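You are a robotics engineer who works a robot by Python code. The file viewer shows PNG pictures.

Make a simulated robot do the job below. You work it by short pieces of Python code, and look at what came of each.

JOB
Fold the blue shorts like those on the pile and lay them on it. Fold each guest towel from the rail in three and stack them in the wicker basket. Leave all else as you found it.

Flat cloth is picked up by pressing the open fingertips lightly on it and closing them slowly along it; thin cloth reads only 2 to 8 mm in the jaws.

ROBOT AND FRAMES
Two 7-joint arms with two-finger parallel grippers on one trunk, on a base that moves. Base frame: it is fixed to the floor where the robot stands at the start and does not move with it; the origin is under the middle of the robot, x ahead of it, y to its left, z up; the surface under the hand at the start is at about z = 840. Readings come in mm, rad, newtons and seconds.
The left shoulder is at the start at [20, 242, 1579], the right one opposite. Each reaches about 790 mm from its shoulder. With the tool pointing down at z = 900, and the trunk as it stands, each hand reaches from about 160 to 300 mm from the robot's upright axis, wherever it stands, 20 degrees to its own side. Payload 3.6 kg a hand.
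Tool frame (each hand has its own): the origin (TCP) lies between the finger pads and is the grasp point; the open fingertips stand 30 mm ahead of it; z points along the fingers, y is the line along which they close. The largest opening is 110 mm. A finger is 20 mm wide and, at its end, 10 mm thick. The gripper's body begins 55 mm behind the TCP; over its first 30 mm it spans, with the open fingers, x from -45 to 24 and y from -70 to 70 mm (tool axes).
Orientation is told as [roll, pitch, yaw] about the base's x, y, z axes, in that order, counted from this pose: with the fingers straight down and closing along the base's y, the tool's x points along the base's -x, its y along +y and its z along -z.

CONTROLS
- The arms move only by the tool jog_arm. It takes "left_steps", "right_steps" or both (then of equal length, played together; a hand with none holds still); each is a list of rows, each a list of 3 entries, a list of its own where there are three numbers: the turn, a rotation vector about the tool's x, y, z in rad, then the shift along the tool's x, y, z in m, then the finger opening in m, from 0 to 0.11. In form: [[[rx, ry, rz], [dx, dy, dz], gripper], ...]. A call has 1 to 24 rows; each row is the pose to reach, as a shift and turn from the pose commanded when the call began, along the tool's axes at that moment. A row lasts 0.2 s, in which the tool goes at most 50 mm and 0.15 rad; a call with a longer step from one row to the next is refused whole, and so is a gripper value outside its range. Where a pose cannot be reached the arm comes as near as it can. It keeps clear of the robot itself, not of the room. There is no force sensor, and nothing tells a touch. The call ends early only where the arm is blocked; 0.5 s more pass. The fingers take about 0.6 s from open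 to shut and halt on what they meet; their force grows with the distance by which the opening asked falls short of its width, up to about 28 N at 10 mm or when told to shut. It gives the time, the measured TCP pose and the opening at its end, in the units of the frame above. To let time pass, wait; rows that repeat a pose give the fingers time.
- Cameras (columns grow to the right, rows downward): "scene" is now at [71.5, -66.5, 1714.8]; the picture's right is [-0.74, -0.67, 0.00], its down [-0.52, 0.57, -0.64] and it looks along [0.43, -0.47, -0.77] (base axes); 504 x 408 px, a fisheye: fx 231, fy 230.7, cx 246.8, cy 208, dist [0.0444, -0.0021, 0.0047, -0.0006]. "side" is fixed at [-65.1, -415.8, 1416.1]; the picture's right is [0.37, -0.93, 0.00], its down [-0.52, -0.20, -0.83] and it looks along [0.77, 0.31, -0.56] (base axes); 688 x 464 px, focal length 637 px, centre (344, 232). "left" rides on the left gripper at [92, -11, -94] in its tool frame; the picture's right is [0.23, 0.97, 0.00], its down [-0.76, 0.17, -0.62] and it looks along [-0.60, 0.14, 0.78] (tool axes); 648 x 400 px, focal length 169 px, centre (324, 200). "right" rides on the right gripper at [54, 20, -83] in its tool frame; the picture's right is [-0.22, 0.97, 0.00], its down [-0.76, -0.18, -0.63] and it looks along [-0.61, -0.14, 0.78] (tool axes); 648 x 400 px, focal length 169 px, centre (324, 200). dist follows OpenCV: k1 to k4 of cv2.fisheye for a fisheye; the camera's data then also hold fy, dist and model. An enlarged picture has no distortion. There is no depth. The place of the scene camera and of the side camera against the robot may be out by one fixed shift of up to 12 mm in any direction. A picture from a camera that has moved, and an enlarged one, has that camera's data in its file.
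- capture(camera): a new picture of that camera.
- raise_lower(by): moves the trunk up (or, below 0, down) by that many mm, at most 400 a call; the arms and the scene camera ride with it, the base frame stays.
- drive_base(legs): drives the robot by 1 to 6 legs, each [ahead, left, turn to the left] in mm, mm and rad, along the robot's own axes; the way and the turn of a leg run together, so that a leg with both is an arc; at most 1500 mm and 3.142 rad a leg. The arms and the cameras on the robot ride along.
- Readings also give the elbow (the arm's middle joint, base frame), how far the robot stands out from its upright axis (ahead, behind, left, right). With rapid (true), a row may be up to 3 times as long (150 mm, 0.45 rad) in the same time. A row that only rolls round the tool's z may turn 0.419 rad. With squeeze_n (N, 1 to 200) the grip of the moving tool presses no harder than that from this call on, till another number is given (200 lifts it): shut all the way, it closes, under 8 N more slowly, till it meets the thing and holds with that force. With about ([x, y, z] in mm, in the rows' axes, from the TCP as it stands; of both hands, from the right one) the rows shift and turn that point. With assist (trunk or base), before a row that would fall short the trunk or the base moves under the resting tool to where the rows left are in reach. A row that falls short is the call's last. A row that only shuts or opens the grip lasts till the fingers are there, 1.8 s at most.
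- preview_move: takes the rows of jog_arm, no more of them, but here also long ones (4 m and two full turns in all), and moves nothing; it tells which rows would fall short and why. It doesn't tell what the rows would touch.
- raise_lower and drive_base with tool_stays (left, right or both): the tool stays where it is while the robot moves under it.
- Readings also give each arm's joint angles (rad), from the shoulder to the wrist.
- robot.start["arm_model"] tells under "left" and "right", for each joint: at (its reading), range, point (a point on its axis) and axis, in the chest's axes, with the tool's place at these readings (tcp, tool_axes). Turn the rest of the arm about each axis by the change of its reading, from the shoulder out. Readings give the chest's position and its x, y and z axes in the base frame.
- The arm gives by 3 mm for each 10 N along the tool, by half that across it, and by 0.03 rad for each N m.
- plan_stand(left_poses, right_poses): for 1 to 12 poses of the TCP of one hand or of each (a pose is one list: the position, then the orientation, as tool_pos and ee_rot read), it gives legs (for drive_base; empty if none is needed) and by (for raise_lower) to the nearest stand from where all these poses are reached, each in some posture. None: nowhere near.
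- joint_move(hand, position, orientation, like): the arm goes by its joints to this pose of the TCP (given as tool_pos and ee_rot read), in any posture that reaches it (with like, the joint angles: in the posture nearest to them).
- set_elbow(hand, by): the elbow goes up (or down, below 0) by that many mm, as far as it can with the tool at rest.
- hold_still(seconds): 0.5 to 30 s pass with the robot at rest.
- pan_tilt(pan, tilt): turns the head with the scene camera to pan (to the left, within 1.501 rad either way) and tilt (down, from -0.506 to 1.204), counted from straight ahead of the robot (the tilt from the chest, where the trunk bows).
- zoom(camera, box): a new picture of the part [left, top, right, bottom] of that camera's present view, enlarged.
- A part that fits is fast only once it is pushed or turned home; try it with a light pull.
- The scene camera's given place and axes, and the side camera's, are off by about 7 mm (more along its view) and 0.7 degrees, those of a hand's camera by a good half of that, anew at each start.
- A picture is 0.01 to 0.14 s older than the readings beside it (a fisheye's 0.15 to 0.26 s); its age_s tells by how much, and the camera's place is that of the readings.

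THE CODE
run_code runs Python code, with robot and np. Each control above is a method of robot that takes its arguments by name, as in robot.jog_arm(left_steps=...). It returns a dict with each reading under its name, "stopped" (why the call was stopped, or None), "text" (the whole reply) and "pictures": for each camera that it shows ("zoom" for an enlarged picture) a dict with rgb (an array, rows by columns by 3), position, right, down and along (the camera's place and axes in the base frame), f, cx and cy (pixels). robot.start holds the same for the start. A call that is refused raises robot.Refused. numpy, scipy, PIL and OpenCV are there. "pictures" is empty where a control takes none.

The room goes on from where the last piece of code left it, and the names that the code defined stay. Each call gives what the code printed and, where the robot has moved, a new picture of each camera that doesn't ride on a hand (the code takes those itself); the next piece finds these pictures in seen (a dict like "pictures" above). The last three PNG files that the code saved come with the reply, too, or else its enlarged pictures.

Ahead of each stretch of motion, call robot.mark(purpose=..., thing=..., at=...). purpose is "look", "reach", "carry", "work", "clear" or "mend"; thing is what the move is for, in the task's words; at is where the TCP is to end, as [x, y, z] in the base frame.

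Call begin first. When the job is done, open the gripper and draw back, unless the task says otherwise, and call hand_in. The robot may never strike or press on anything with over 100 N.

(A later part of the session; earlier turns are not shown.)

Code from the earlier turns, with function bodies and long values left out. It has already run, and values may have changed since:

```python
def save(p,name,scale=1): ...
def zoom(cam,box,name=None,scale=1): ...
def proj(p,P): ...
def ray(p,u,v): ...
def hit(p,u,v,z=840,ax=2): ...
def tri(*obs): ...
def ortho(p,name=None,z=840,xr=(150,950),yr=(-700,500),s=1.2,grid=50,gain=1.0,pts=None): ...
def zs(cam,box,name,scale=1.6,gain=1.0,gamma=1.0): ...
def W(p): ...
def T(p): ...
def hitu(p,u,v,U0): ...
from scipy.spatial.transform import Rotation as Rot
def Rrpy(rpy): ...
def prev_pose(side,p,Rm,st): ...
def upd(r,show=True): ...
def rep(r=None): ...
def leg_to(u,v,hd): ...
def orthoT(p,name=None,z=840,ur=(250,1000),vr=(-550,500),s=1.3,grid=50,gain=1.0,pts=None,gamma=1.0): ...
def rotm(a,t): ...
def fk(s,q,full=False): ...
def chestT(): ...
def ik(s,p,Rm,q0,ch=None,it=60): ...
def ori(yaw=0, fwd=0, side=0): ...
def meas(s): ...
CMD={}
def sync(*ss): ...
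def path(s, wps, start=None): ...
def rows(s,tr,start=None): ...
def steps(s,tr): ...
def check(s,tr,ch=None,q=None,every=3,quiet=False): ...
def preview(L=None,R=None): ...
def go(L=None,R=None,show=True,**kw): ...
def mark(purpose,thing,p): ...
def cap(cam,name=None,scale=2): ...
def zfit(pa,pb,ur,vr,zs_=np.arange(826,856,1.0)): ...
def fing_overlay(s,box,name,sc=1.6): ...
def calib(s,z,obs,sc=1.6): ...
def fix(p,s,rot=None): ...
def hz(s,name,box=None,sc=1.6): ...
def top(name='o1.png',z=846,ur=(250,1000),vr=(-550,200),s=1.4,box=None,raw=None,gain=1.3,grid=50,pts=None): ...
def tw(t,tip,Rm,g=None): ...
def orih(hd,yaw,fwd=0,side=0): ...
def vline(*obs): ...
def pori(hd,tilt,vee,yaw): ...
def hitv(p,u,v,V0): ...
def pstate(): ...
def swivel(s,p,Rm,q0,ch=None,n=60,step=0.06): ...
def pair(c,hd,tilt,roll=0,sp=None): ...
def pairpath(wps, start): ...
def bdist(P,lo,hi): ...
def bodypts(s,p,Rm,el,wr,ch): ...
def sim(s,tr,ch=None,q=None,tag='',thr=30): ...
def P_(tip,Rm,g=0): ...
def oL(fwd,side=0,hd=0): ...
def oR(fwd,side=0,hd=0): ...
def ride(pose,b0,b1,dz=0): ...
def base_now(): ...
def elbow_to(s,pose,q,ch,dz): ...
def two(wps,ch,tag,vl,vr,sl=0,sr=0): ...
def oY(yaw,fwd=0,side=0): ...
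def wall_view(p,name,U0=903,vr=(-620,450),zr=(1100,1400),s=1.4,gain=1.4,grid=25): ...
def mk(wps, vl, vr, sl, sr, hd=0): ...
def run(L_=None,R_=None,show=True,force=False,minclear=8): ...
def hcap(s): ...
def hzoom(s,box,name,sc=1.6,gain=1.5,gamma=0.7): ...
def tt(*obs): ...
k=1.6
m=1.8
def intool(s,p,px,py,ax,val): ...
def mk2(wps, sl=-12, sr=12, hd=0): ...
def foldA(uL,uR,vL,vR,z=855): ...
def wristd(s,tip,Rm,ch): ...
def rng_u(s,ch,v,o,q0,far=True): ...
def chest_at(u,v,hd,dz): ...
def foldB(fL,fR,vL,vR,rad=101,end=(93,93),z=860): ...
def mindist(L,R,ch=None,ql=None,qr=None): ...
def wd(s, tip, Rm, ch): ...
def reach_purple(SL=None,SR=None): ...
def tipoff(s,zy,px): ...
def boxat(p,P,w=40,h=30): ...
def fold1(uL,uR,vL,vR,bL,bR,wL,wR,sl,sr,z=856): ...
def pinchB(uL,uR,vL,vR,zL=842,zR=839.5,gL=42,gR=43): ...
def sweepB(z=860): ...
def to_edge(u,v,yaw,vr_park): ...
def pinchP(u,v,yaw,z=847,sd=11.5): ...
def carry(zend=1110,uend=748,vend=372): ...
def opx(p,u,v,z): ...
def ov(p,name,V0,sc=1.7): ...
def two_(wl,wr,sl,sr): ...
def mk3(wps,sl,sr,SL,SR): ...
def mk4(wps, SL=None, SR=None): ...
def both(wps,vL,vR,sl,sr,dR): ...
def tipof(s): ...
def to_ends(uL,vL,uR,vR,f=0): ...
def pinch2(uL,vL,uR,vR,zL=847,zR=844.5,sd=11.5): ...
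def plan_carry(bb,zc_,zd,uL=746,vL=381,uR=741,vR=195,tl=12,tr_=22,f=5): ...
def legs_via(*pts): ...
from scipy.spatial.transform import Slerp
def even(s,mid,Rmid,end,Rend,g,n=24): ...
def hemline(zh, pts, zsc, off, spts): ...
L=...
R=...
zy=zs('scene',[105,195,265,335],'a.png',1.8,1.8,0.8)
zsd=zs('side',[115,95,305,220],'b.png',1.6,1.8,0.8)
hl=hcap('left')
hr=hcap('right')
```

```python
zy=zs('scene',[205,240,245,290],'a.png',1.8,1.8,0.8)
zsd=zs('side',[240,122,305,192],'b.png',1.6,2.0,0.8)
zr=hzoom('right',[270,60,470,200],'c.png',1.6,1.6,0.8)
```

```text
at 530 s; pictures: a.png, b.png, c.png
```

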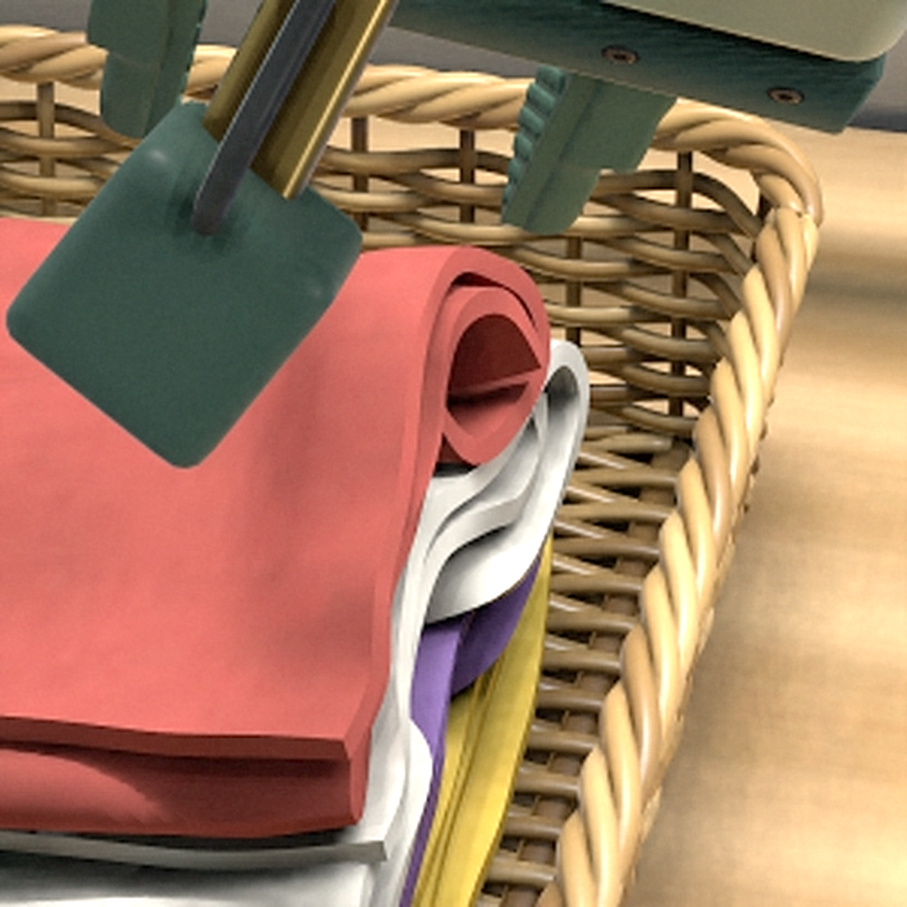

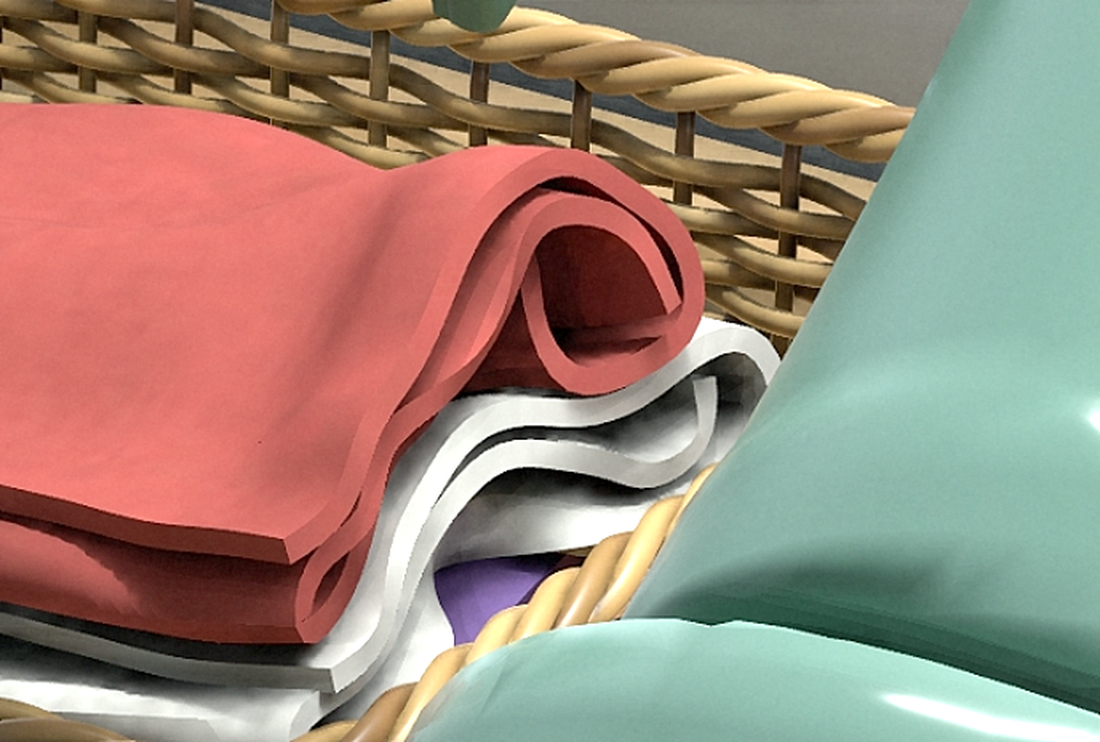

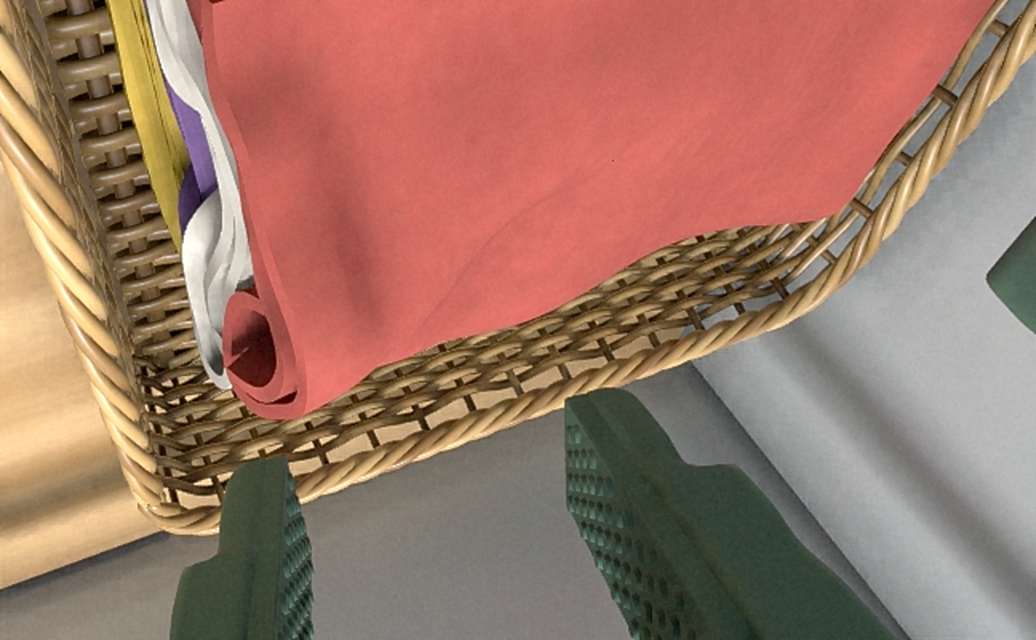

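```python
for nm,a_,b_,c_ in (('A hem',(539,367),(675,310),(228,368)),('top',(470,250),(565,148),(303,400)),('foot',(472,463),(590,395),(240,293)),('far wall',(551,345),(704,280),(232,395)),('cavity',(490,372),(600,300),(253,352)),('B corner',(343,741),(287,540),(213,3))):
    print(nm,tt((zy,*np.array(a_)/m),(zsd,*np.array(b_)/k)),tt((zsd,*np.array(b_)/k),(zr,*np.array(c_)/k)))
print('near corner',tt((zy,358/m,820/m),(zsd,310/k,640/k)))
print('white A hem',tt((zsd,712/k,378/k),(zr,215/k,365/k)))
print('red corners',tt((hl,508/k,309/k),(zr,835/k,216/k)))
orthoT(hl,'a.png',915,(640,880),(130,450),2.8,50,1.3)
zz=top('b.png',915,(640,880),(130,450),2.8)
```

```text
A hem (array([786. , 169. , 926.3]), [2.9, 2.9]) (array([772.7, 159.4, 934.5]), [3.1, 3.1])
top (array([771.3, 176.6, 959.8]), [1.7, 1.7]) (array([758.8, 168.9, 964.6]), [4.1, 4.1])
foot (array([773.8, 178.2, 914.1]), [3.0, 3.0]) (array([760.6, 168.1, 923.1]), [2.8, 2.8])
far wall (array([790.8, 167.5, 928.9]), [4.1, 4.1]) (array([780.6, 159. , 936.5]), [2.9, 2.9])
cavity (array([775.4, 175.2, 931.8]), [2.1, 2.1]) (array([762.4, 165.2, 940.1]), [1.9, 1.9])
B corner (array([696. , 176.8, 925.2]), [2.3, 2.3]) (array([688.8, 168.3, 932.7]), [0.0, 0.0])
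near corner (array([698.3, 176.1, 907. ]), [2.3, 2.3])
white A hem (array([784.2, 159.8, 919. ]), [1.1, 1.1])
red corners (array([827.3, 411.9, 908.4]), [1.0, 1.0])
at 530 s; pictures: a.png, b.png
```

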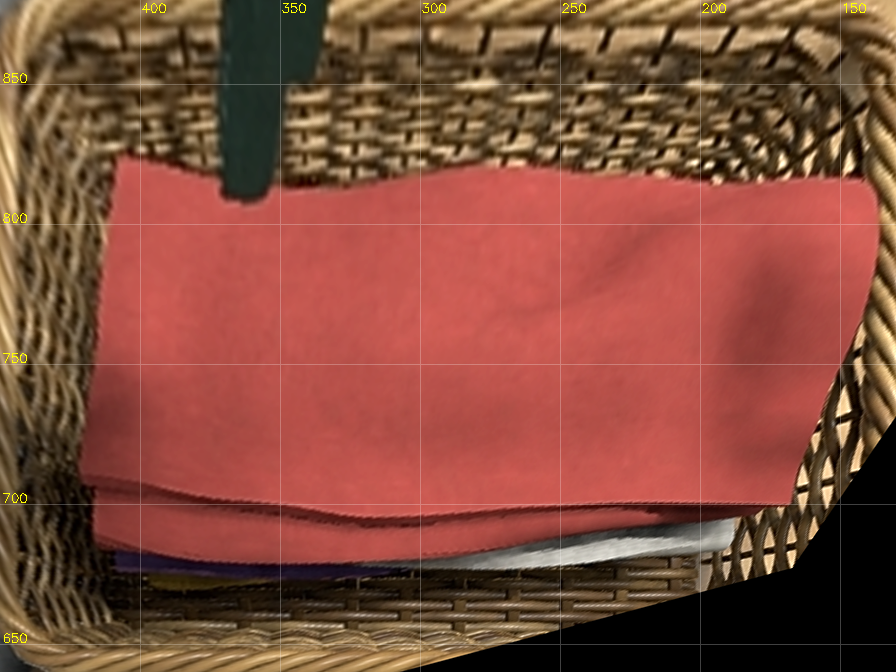

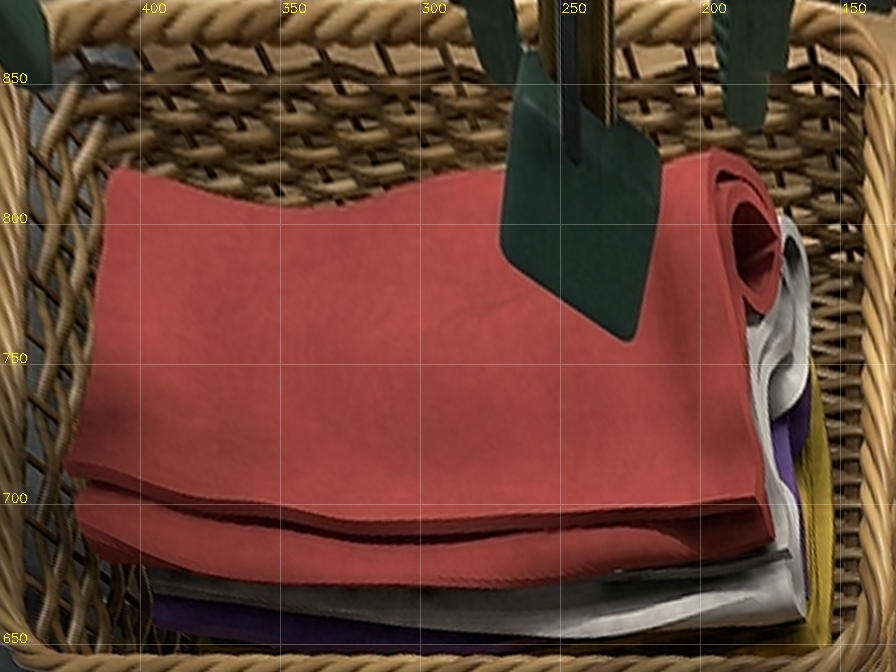

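```python
Rh=oR(4,38)
R=path('right',[tw(7,[752,172,1008],Slerp([0,1],Rot.from_matrix([CMD['right'][1],Rh]))(.5).as_matrix(),42),tw(15,[780,176,982],Rh,40)])
print(mindist([CMD['left']],R),steps('right',R),wd('right',[782,192,936],Rh,chestT()),wd('right',[803,192,945],oR(11,38),chestT()))
mark('mend','red guest towel',R[-1][0])
if run(None,R):
    zr=hzoom('right',[225,50,445,200],'a.png',1.6,1.6,0.8)
    zsd=zs('side',[240,102,320,192],'b.png',1.6,2.0,0.8)
    zy=zs('scene',[195,220,255,290],'c.png',1.8,1.8,0.8)
```

```text
(69, 1, 'body', 'body') (np.float64(6.5), np.float64(0.121)) 584.7647348239198 584.6679502326192
   r err 0 lim 0.5 (2, 15) elb end [ 561. -161. 1130.] vmax -161.0 q [ 1.79  0.09 -1.45  0.79  2.27 -1.33 -0.42] {}
t 533.1 base [118.5   4.9] 10.5 chest [ 190.9   17.4 1126. ] pitch 12.0 out [720.0, 320.0, 390.0, 310.0]
  left [ 746.   374.7 1034.3] z [ 0.08  0.19 -0.98] y [-0.02  0.98  0.19] open 43.6 elbow [ 442.8  379.1 1207.1] q [ 2.1   0.31 -1.98  0.78  2.39 -1.87  0.84]
  right [ 776.9  157.2 1006.2] z [ 0.05  0.62 -0.79] y [-1.   -0.   -0.07] open 40.6 elbow [ 561.4 -161.9 1128.1] q [ 1.78  0.1  -1.42  0.8   2.24 -1.34 -0.4 ]
at 533 s; pictures: scene, side, a.png, b.png, c.png
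```

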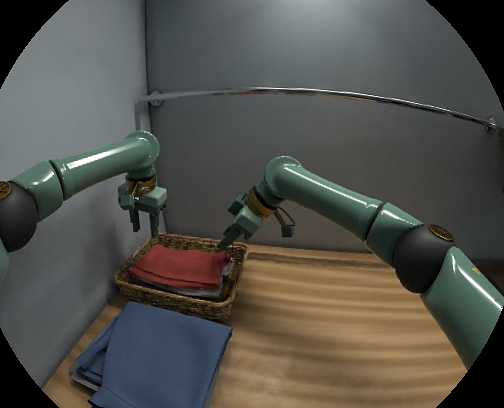

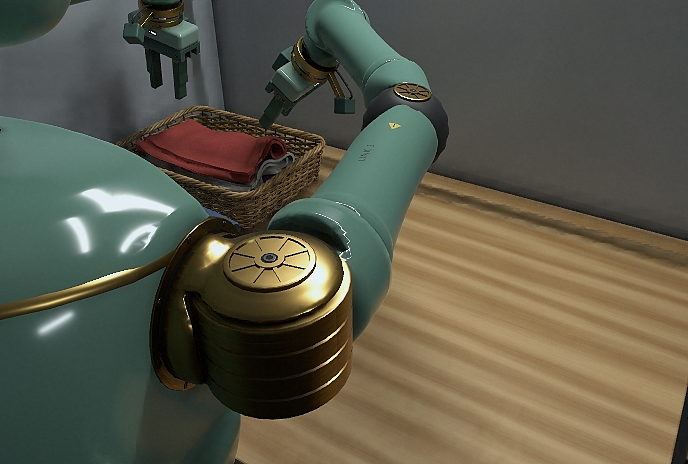

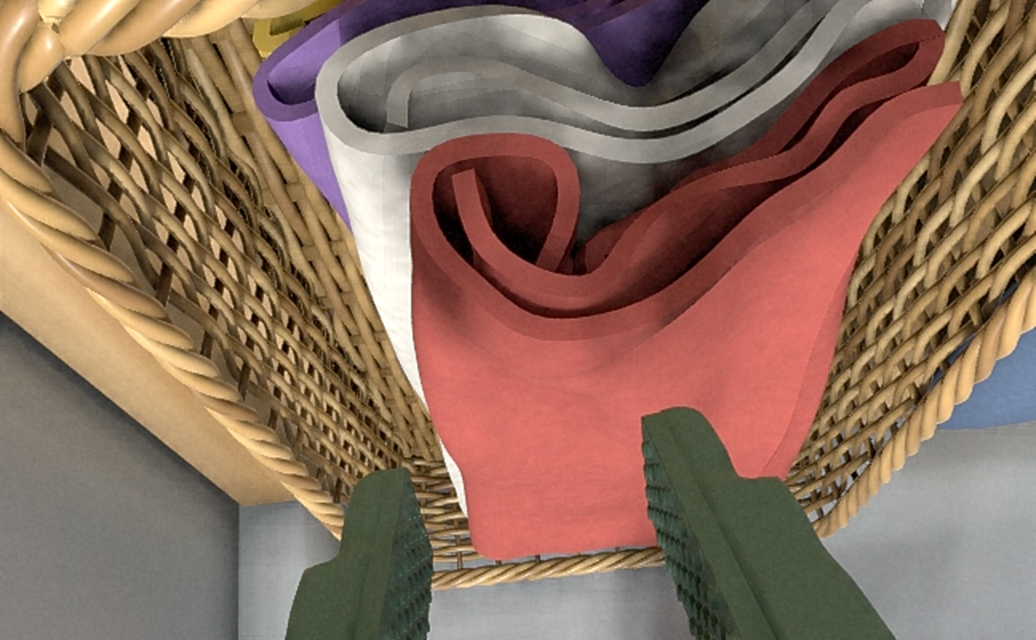

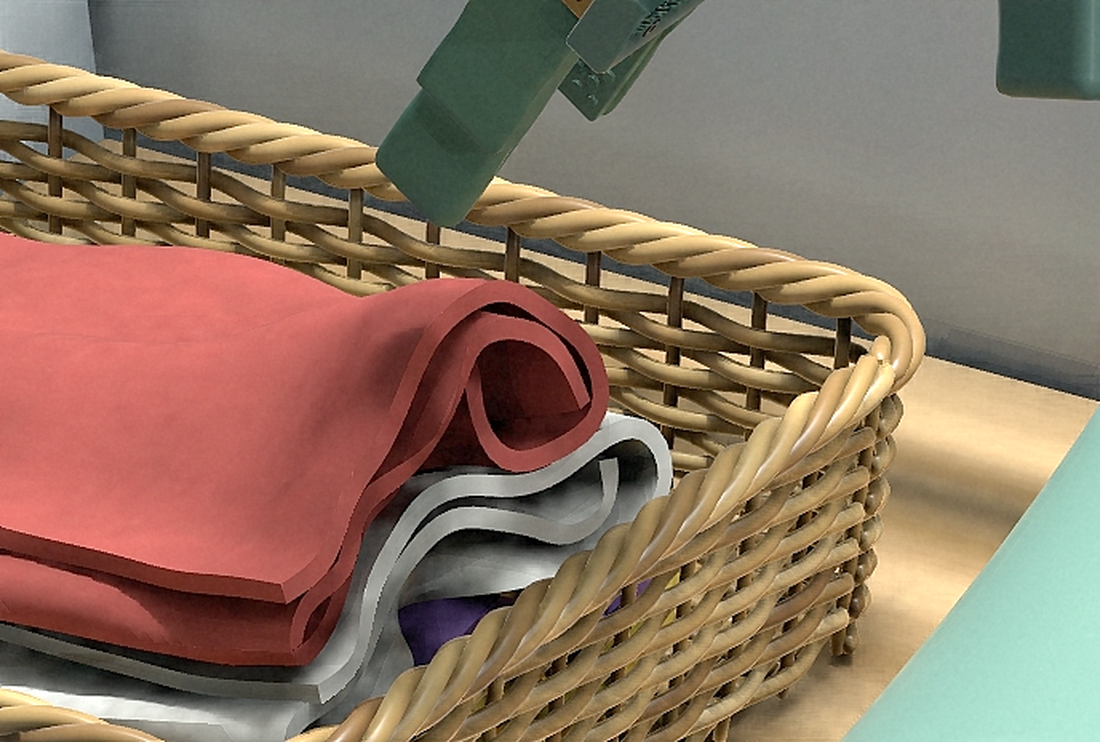

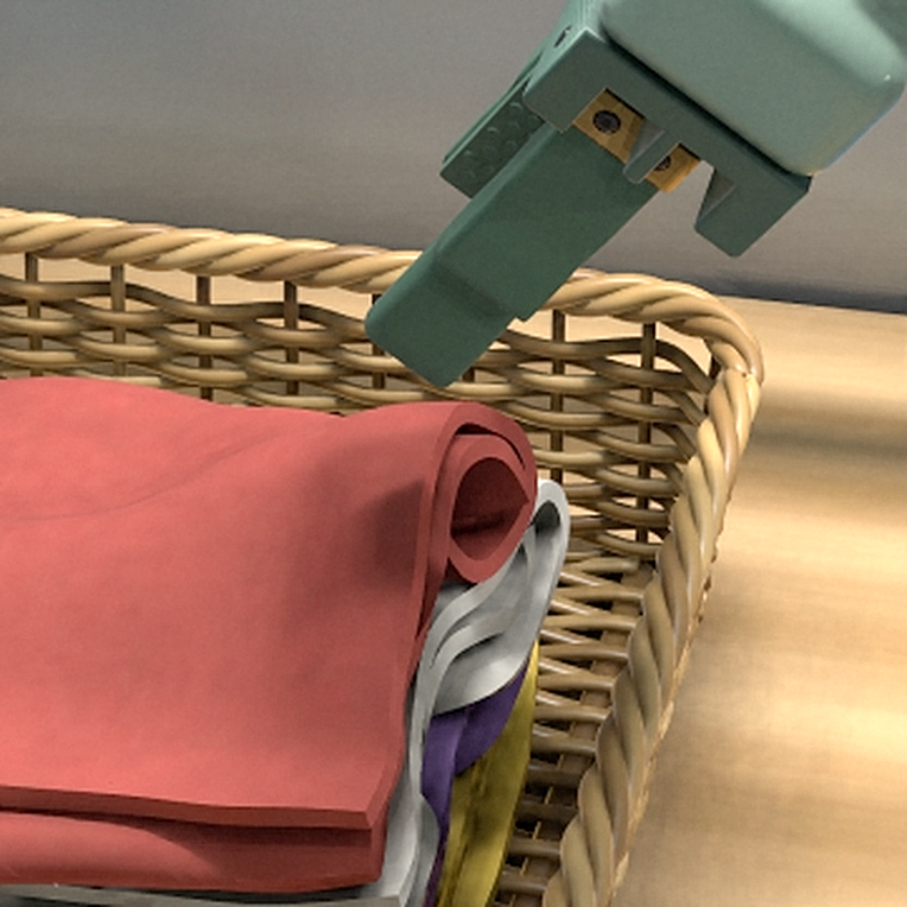

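```python
import inspect
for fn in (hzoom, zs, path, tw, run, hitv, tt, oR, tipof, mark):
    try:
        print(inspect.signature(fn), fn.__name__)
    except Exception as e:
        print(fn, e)
print(tipof('right'), tipof('left'))
zr=hzoom('right',[225,50,445,200],'zr.png',1.6,1.0,1.0)
zside=zs('side',[240,102,320,192],'zside.png',1.6,1.0,1.0)
zsc=zs('scene',[105,195,265,335],'zsc.png',1.8,1.0,1.0)
```

```text
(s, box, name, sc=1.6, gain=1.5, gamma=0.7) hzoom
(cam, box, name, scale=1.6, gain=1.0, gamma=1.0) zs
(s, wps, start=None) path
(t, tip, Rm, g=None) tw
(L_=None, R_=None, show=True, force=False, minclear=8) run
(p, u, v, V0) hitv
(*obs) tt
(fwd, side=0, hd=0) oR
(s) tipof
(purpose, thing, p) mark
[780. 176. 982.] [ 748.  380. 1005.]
at 533 s; pictures: zr.png, zside.png, zsc.png
```

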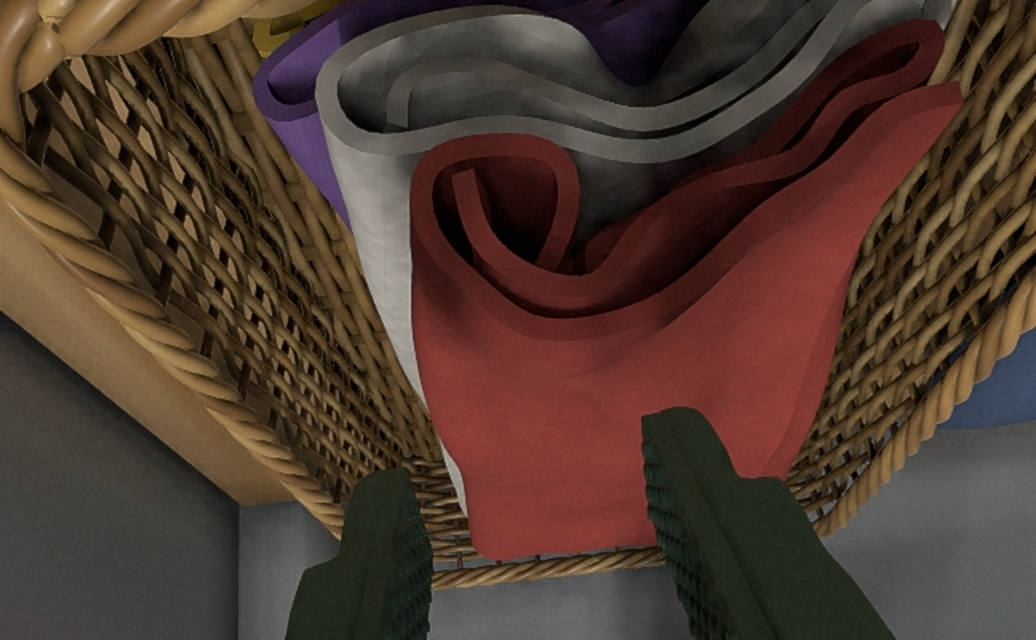

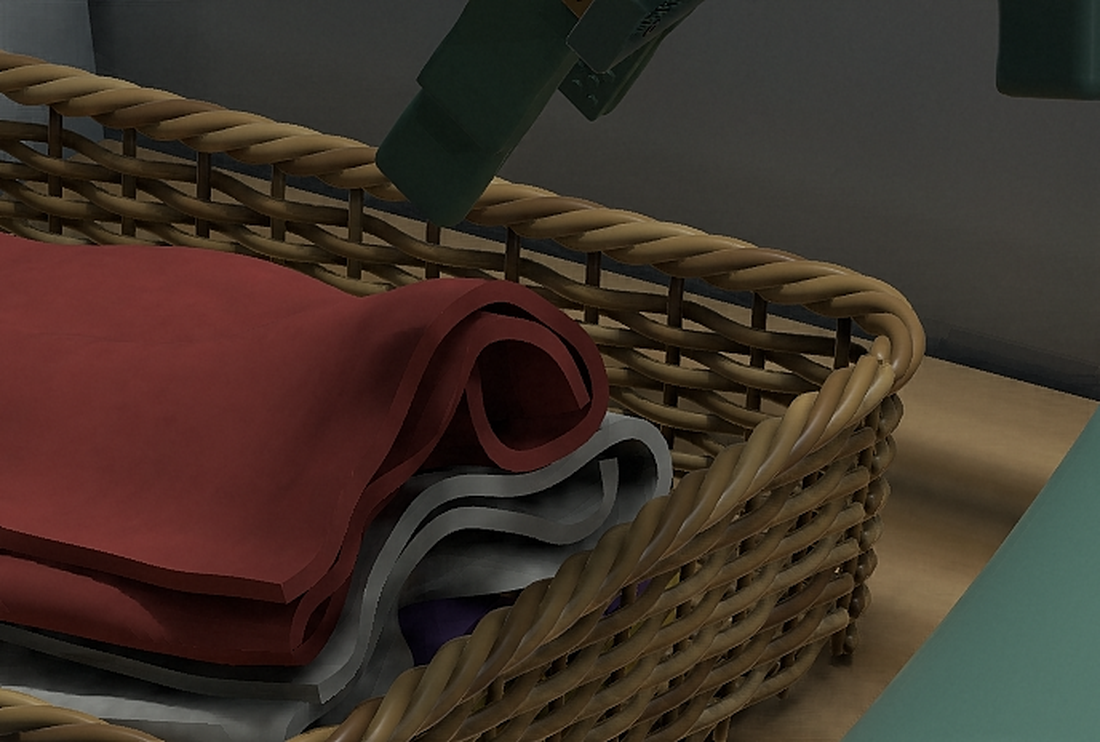

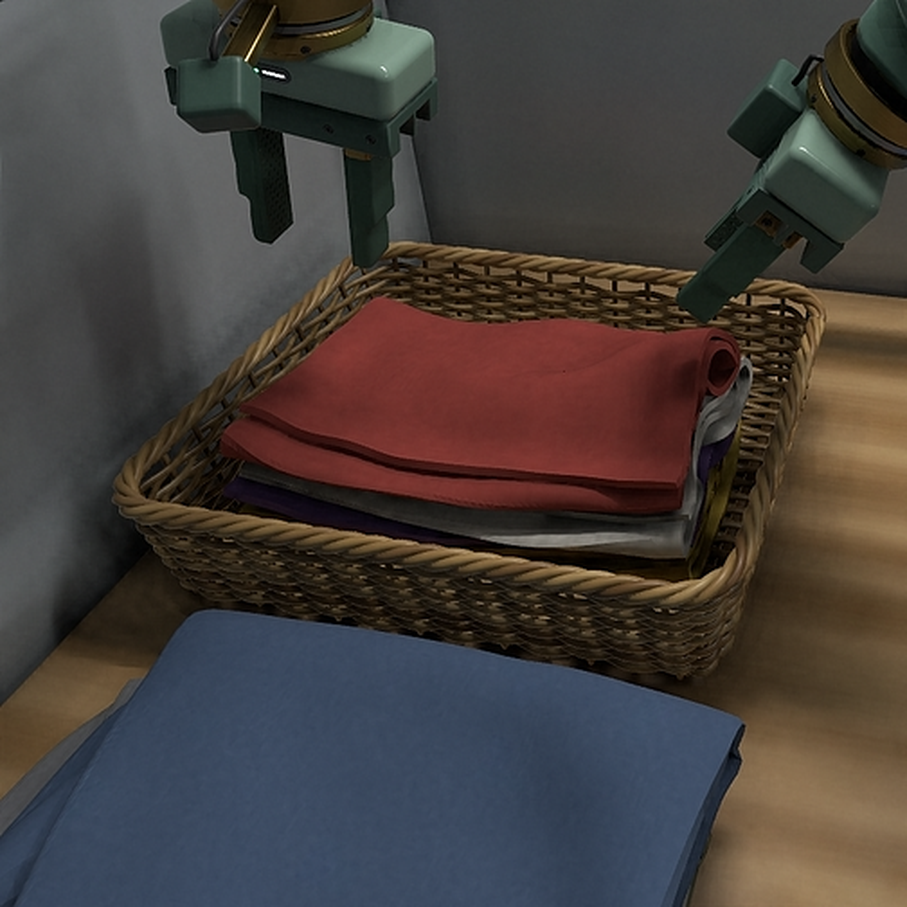

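```python
k=1.6
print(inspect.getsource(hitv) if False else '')
try:
    print(zr.keys())
except Exception as e: print(e)
for nm,(x,y) in dict(far=(412,200),bot=(495,135),lam=(575,262),top=(585,340),topfar=(480,300),flaptip=(462,172),whitefar=(318,85),whitetop=(400,152),nearcorner=(958,88)).items():
    print(nm,[np.round(hitv(zr,x/k,y/k,V)).tolist() for V in (160,170,180)])
print('tri')
print('flaptip',tt((zr,462,172),(zside,585,405)))
print('lam',tt((zr,572,268),(zside,470,370)))
print('nearcorner',tt((zr,958,88),(zside,283,598)))
print('whiteflap',tt((zr,398,125),(zside,610,460)))
```

```text
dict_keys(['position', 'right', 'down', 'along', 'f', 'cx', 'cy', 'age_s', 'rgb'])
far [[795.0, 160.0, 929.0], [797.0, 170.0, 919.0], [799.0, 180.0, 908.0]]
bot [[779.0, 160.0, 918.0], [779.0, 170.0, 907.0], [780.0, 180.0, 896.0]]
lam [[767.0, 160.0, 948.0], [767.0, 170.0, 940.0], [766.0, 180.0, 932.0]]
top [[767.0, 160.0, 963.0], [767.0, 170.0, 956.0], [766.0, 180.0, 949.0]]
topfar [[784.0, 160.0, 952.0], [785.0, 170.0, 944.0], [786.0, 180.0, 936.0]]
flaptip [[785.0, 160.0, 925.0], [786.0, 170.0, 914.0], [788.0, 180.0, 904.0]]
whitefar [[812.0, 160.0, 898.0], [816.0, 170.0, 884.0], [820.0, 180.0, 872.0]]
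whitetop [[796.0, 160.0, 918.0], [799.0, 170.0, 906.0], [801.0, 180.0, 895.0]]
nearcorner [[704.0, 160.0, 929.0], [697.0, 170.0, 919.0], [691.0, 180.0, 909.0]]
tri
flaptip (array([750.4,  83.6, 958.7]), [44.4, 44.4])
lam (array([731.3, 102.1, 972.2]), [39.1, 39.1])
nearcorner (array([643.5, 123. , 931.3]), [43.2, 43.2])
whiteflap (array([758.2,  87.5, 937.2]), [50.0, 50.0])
at 533 s; pictures: none, as the robot has not moved
```

```python
def t2(a,b): return tt((zr,a[0]/k,a[1]/k),(zside,b[0]/k,b[1]/k))
print('flaptip',t2((462,172),(585,405)))
print('lam',t2((572,268),(470,370)))
print('nearcorner',t2((958,88),(283,598)))
print('whiteflap',t2((398,125),(610,460)))
print('loop bottom',t2((530,135),(525,470)))
print('loop top',t2((560,335),(495,282)))
print('far',t2((412,185),(607,400)))
for nm,(x,y) in dict(nearfingertip_a=(378,165),nearfingertip_b=(455,226)).items():
    print(nm, np.round(hitu(zside,x/k,y/k,755)))
print(np.round(oR(4,38),3))
```

```text
flaptip (array([784.7, 162.7, 928.1]), [4.1, 4.1])
lam (array([767.1, 178.6, 939. ]), [4.0, 4.0])
nearcorner (array([696.7, 172.7, 921.6]), [3.8, 3.8])
whiteflap (array([796.7, 166. , 909.9]), [3.7, 3.7])
loop bottom (array([771.9, 168.8, 917. ]), [4.4, 4.4])
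loop top (array([771.1, 174. , 957.2]), [4.5, 4.5])
far (array([794.8, 165. , 924.9]), [3.3, 3.3])
nearfingertip_a [755. 191. 989.]
nearfingertip_b [755. 173. 980.]
[[ 0.043 -0.998  0.055]
 [-0.788  0.     0.616]
 [-0.614 -0.07  -0.786]]
at 533 s; pictures: none, as the robot has not moved
```

```python
mark('mend','red guest towel',(787,183,934))
R_=path('right',[tw(2,(786,179,962),oR(6,38),38),tw(5,(787,183,934),oR(7,38),38)])
run(None,R_)
zr=hzoom('right',[225,50,445,260],'zr.png',1.6,1.2,0.9)
zside=zs('side',[240,102,320,192],'zside.png',1.6,1.3,0.9)
```

```text
r err 0 lim 0.48 (2, 5) elb end [ 560. -156. 1104.] vmax -156.0 q [ 1.71  0.08 -1.47  0.78  2.17 -1.2  -0.51] {}
t 534.5 base [118.5   4.9] 10.5 chest [ 191.3   17.6 1125. ] pitch 12.1 out [730.0, 320.0, 380.0, 310.0]
  left [ 745.9  374.7 1034.4] z [ 0.08  0.19 -0.98] y [-0.02  0.98  0.19] open 43.6 elbow [ 442.   377.8 1210. ] q [ 2.12  0.3  -2.02  0.78  2.41 -1.85  0.83]
  right [783.1 164.7 957.6] z [ 0.09  0.62 -0.78] y [-0.99 -0.   -0.12] open 37.6 elbow [ 560.5 -157.3 1104.9] q [ 1.72  0.08 -1.48  0.79  2.18 -1.2  -0.5 ]
at 535 s; pictures: scene, side, zr.png, zside.png
```

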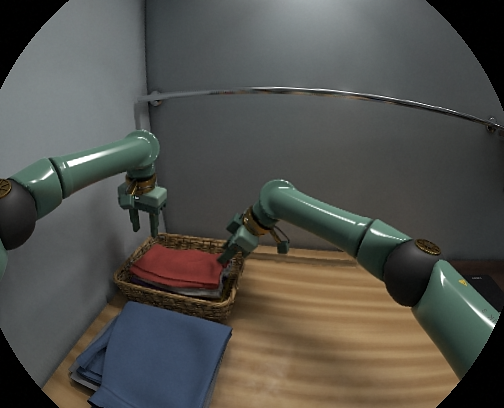

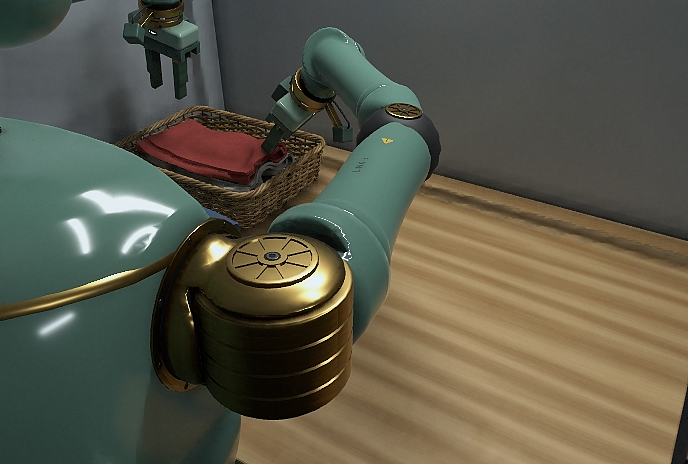

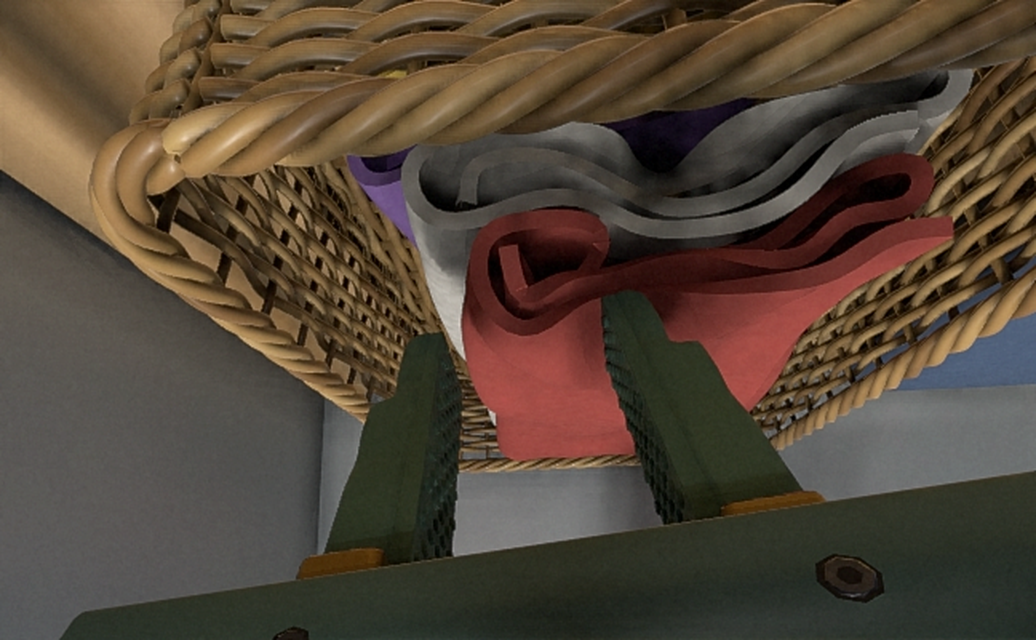

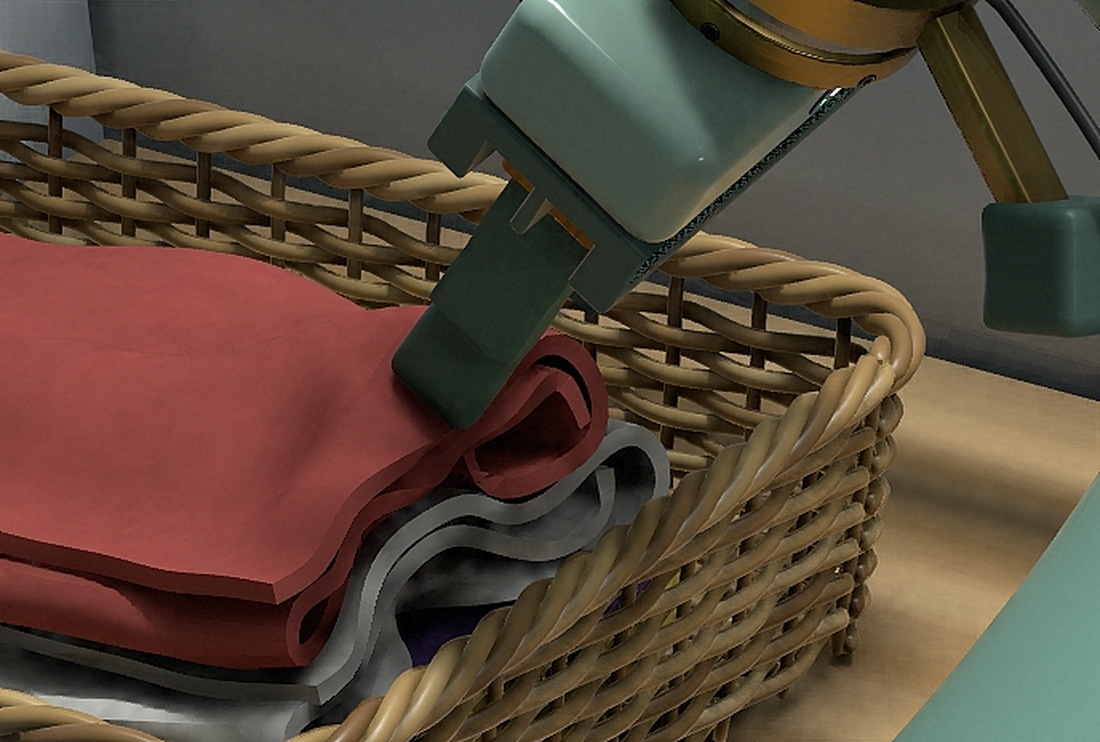

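```python
mark('mend','red guest towel',(806,183,948))
R_=path('right',[tw(1,(788,183,934),oR(7,38),30),tw(4,(791,183,933),oR(7,38),2),tw(6,(791,183,933),oR(7,38),0),tw(8,(797,183,948),oR(9,38),0),tw(10,(806,183,948),oR(11,38),0)])
run(None,R_,show=True)
zr=hzoom('right',[225,50,445,260],'zr.png',1.6,1.2,0.9)
zside=zs('side',[240,102,320,192],'zside.png',1.6,1.3,0.9)
```

```text
r err 0 lim 0.45 (2, 10) elb end [ 559. -148. 1112.] vmax -148.0 q [ 1.74  0.05 -1.48  0.71  2.16 -1.18 -0.57] {}
t 551.6 base [118.5   4.9] 10.5 chest [ 191.2   17.6 1125. ] pitch 12.1 out [740.0, 320.0, 380.0, 300.0]
  left [ 745.9  374.8 1034.4] z [ 0.08  0.19 -0.98] y [-0.02  0.98  0.19] open 43.6 elbow [ 442.   377.8 1210. ] q [ 2.12  0.3  -2.02  0.78  2.41 -1.85  0.83]
  right [801.  164.3 972.1] z [ 0.15  0.62 -0.77] y [-0.98 -0.   -0.19] open 3.4 elbow [ 558.7 -147.3 1111. ] q [ 1.74  0.05 -1.46  0.71  2.15 -1.2  -0.57]
at 552 s; pictures: scene, side, zr.png, zside.png
```

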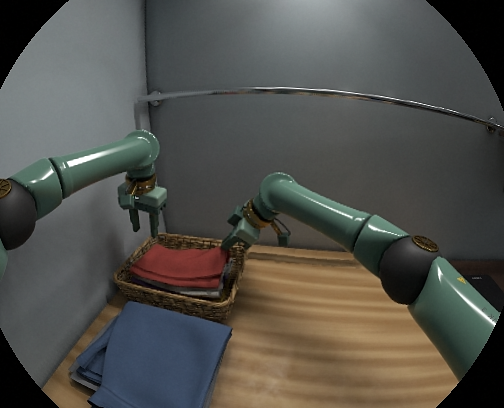

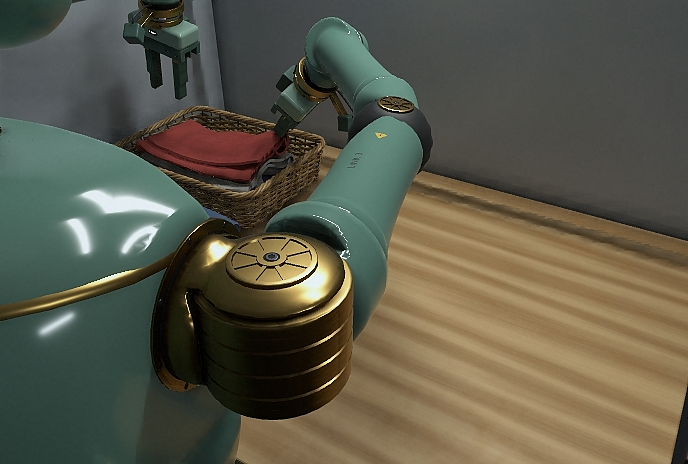

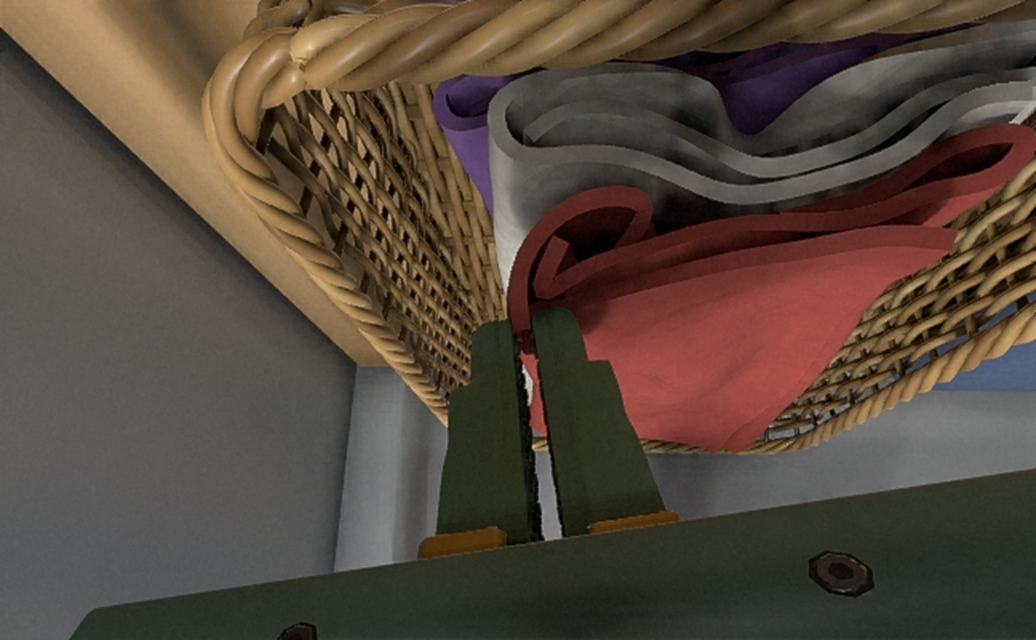

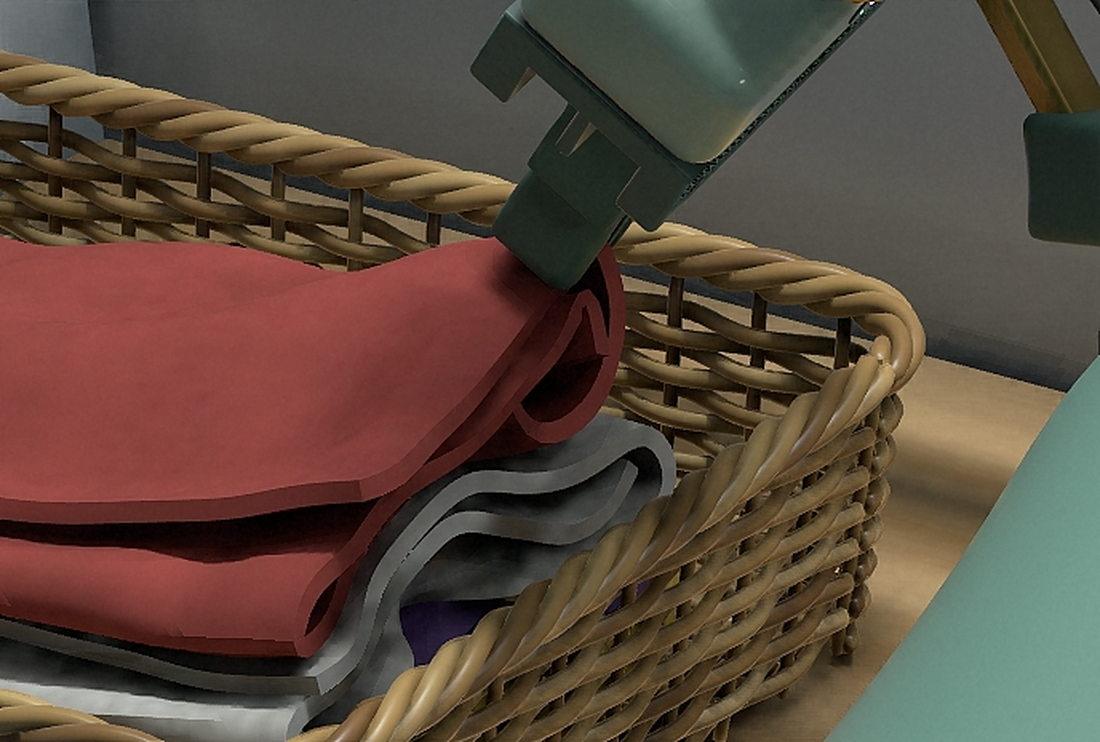

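```python
zr=hzoom('right',[310,80,420,170],'zr.png',1.6,1.5,0.8)
zside=zs('side',[255,120,305,170],'zside.png',1.6,1.6,0.8)
zsc=zs('scene',[195,220,255,290],'zsc.png',1.8,1.4,0.85)
```

```text
at 552 s; pictures: zr.png, zside.png, zsc.png
```

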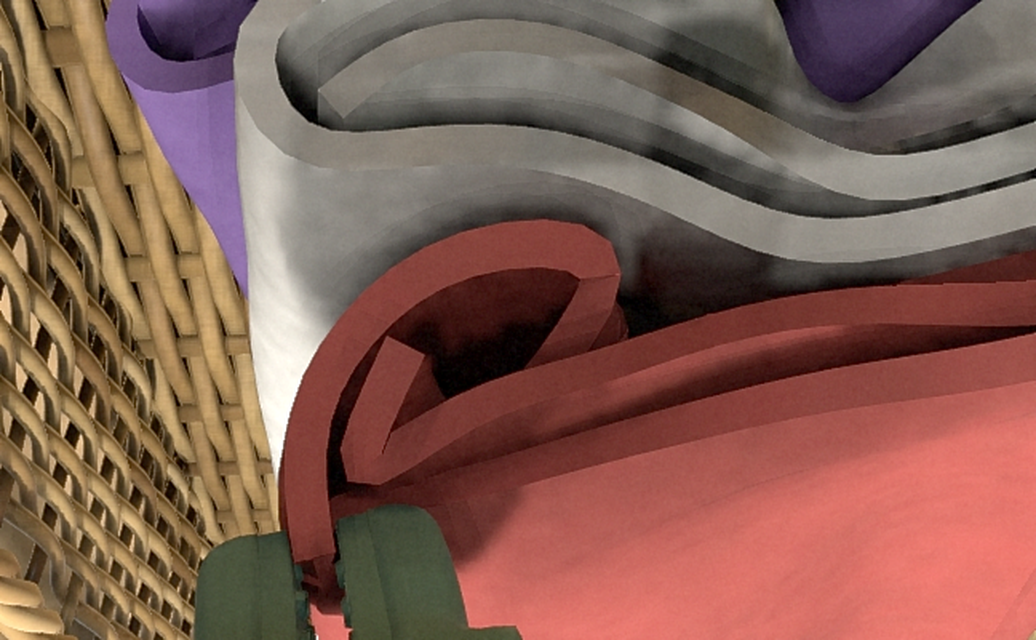

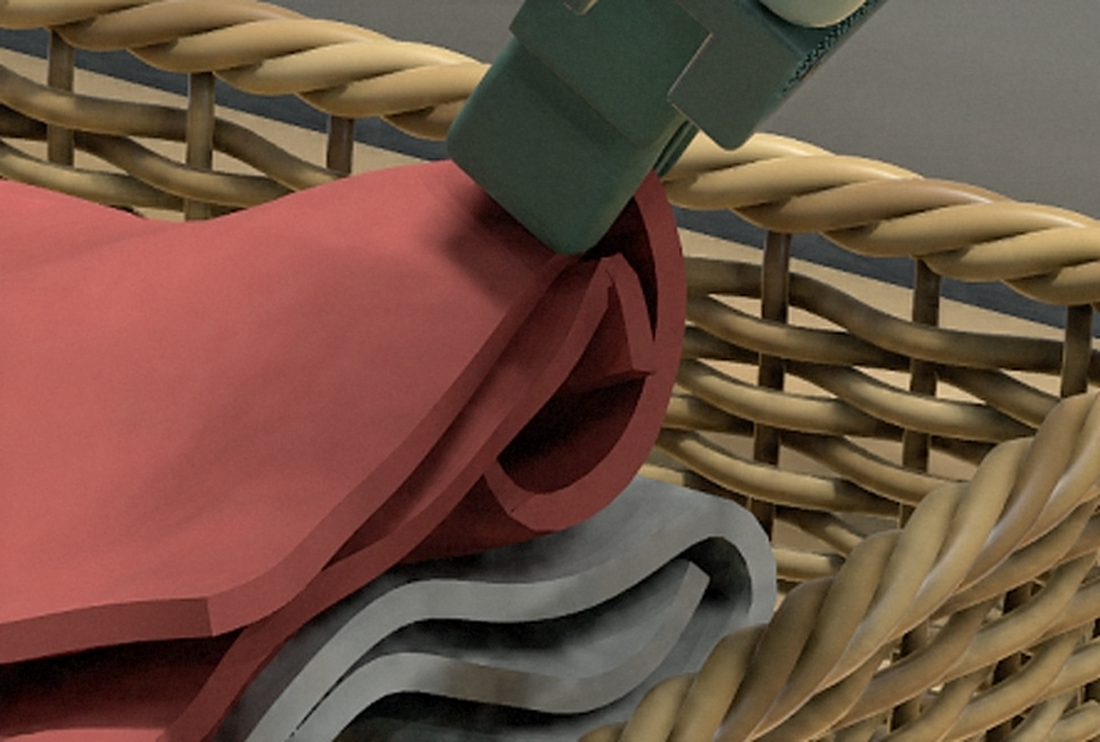

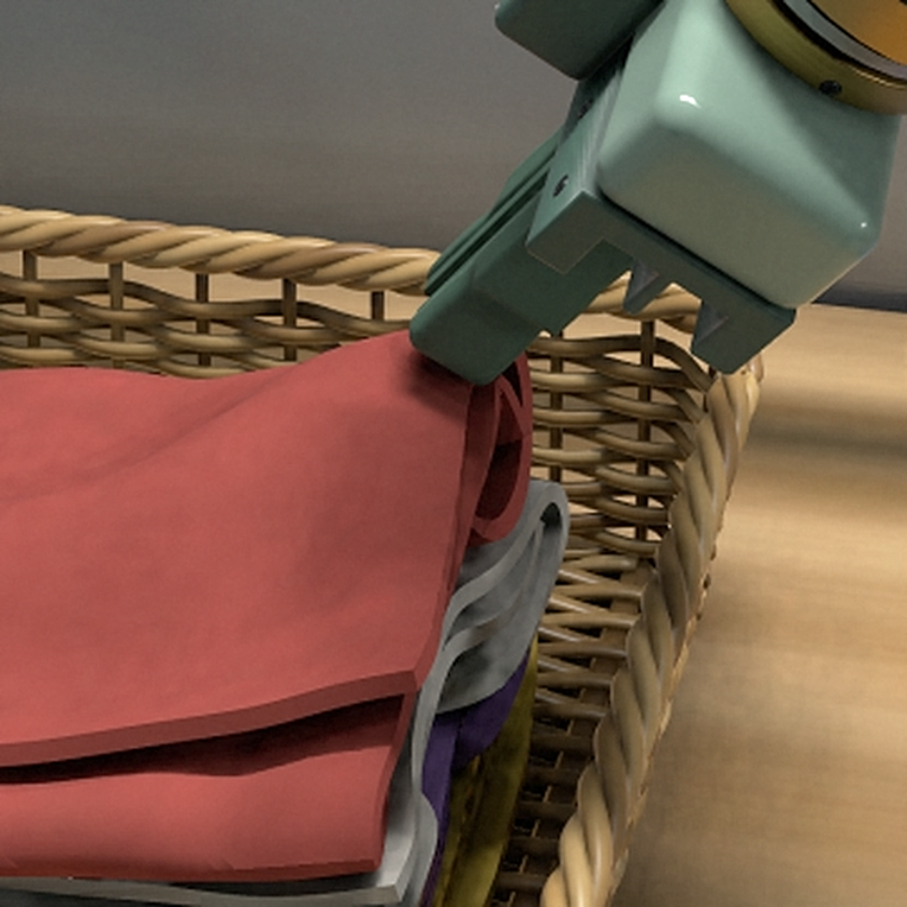

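```python
mark('mend','red guest towel',(803,182,980))
R_=path('right',[tw(4,(803,182,980),oR(10,38),0)])
run(None,R_,show=True)
zr=hzoom('right',[245,40,455,200],'zr.png',1.6,1.5,0.8)
zside=zs('side',[240,102,320,192],'zside.png',1.6,1.6,0.8)
```

```text
r err 0 lim 0.45 (2, 4) elb end [ 559. -147. 1127.] vmax -147.0 q [ 1.79  0.05 -1.43  0.71  2.18 -1.27 -0.52] {}
t 552.8 base [118.5   4.9] 10.5 chest [ 191.2   17.7 1125. ] pitch 12.1 out [740.0, 320.0, 380.0, 300.0]
  left [ 745.9  374.9 1034.4] z [ 0.08  0.19 -0.98] y [-0.02  0.98  0.19] open 43.6 elbow [ 442.   377.7 1209.1] q [ 2.12  0.3  -2.02  0.78  2.41 -1.85  0.83]
  right [ 798.3  163.4 1003.4] z [ 0.14  0.61 -0.78] y [-0.98 -0.   -0.18] open 3.4 elbow [ 559.  -149.3 1126.9] q [ 1.79  0.05 -1.44  0.72  2.17 -1.26 -0.51]
at 553 s; pictures: scene, side, zr.png, zside.png
```

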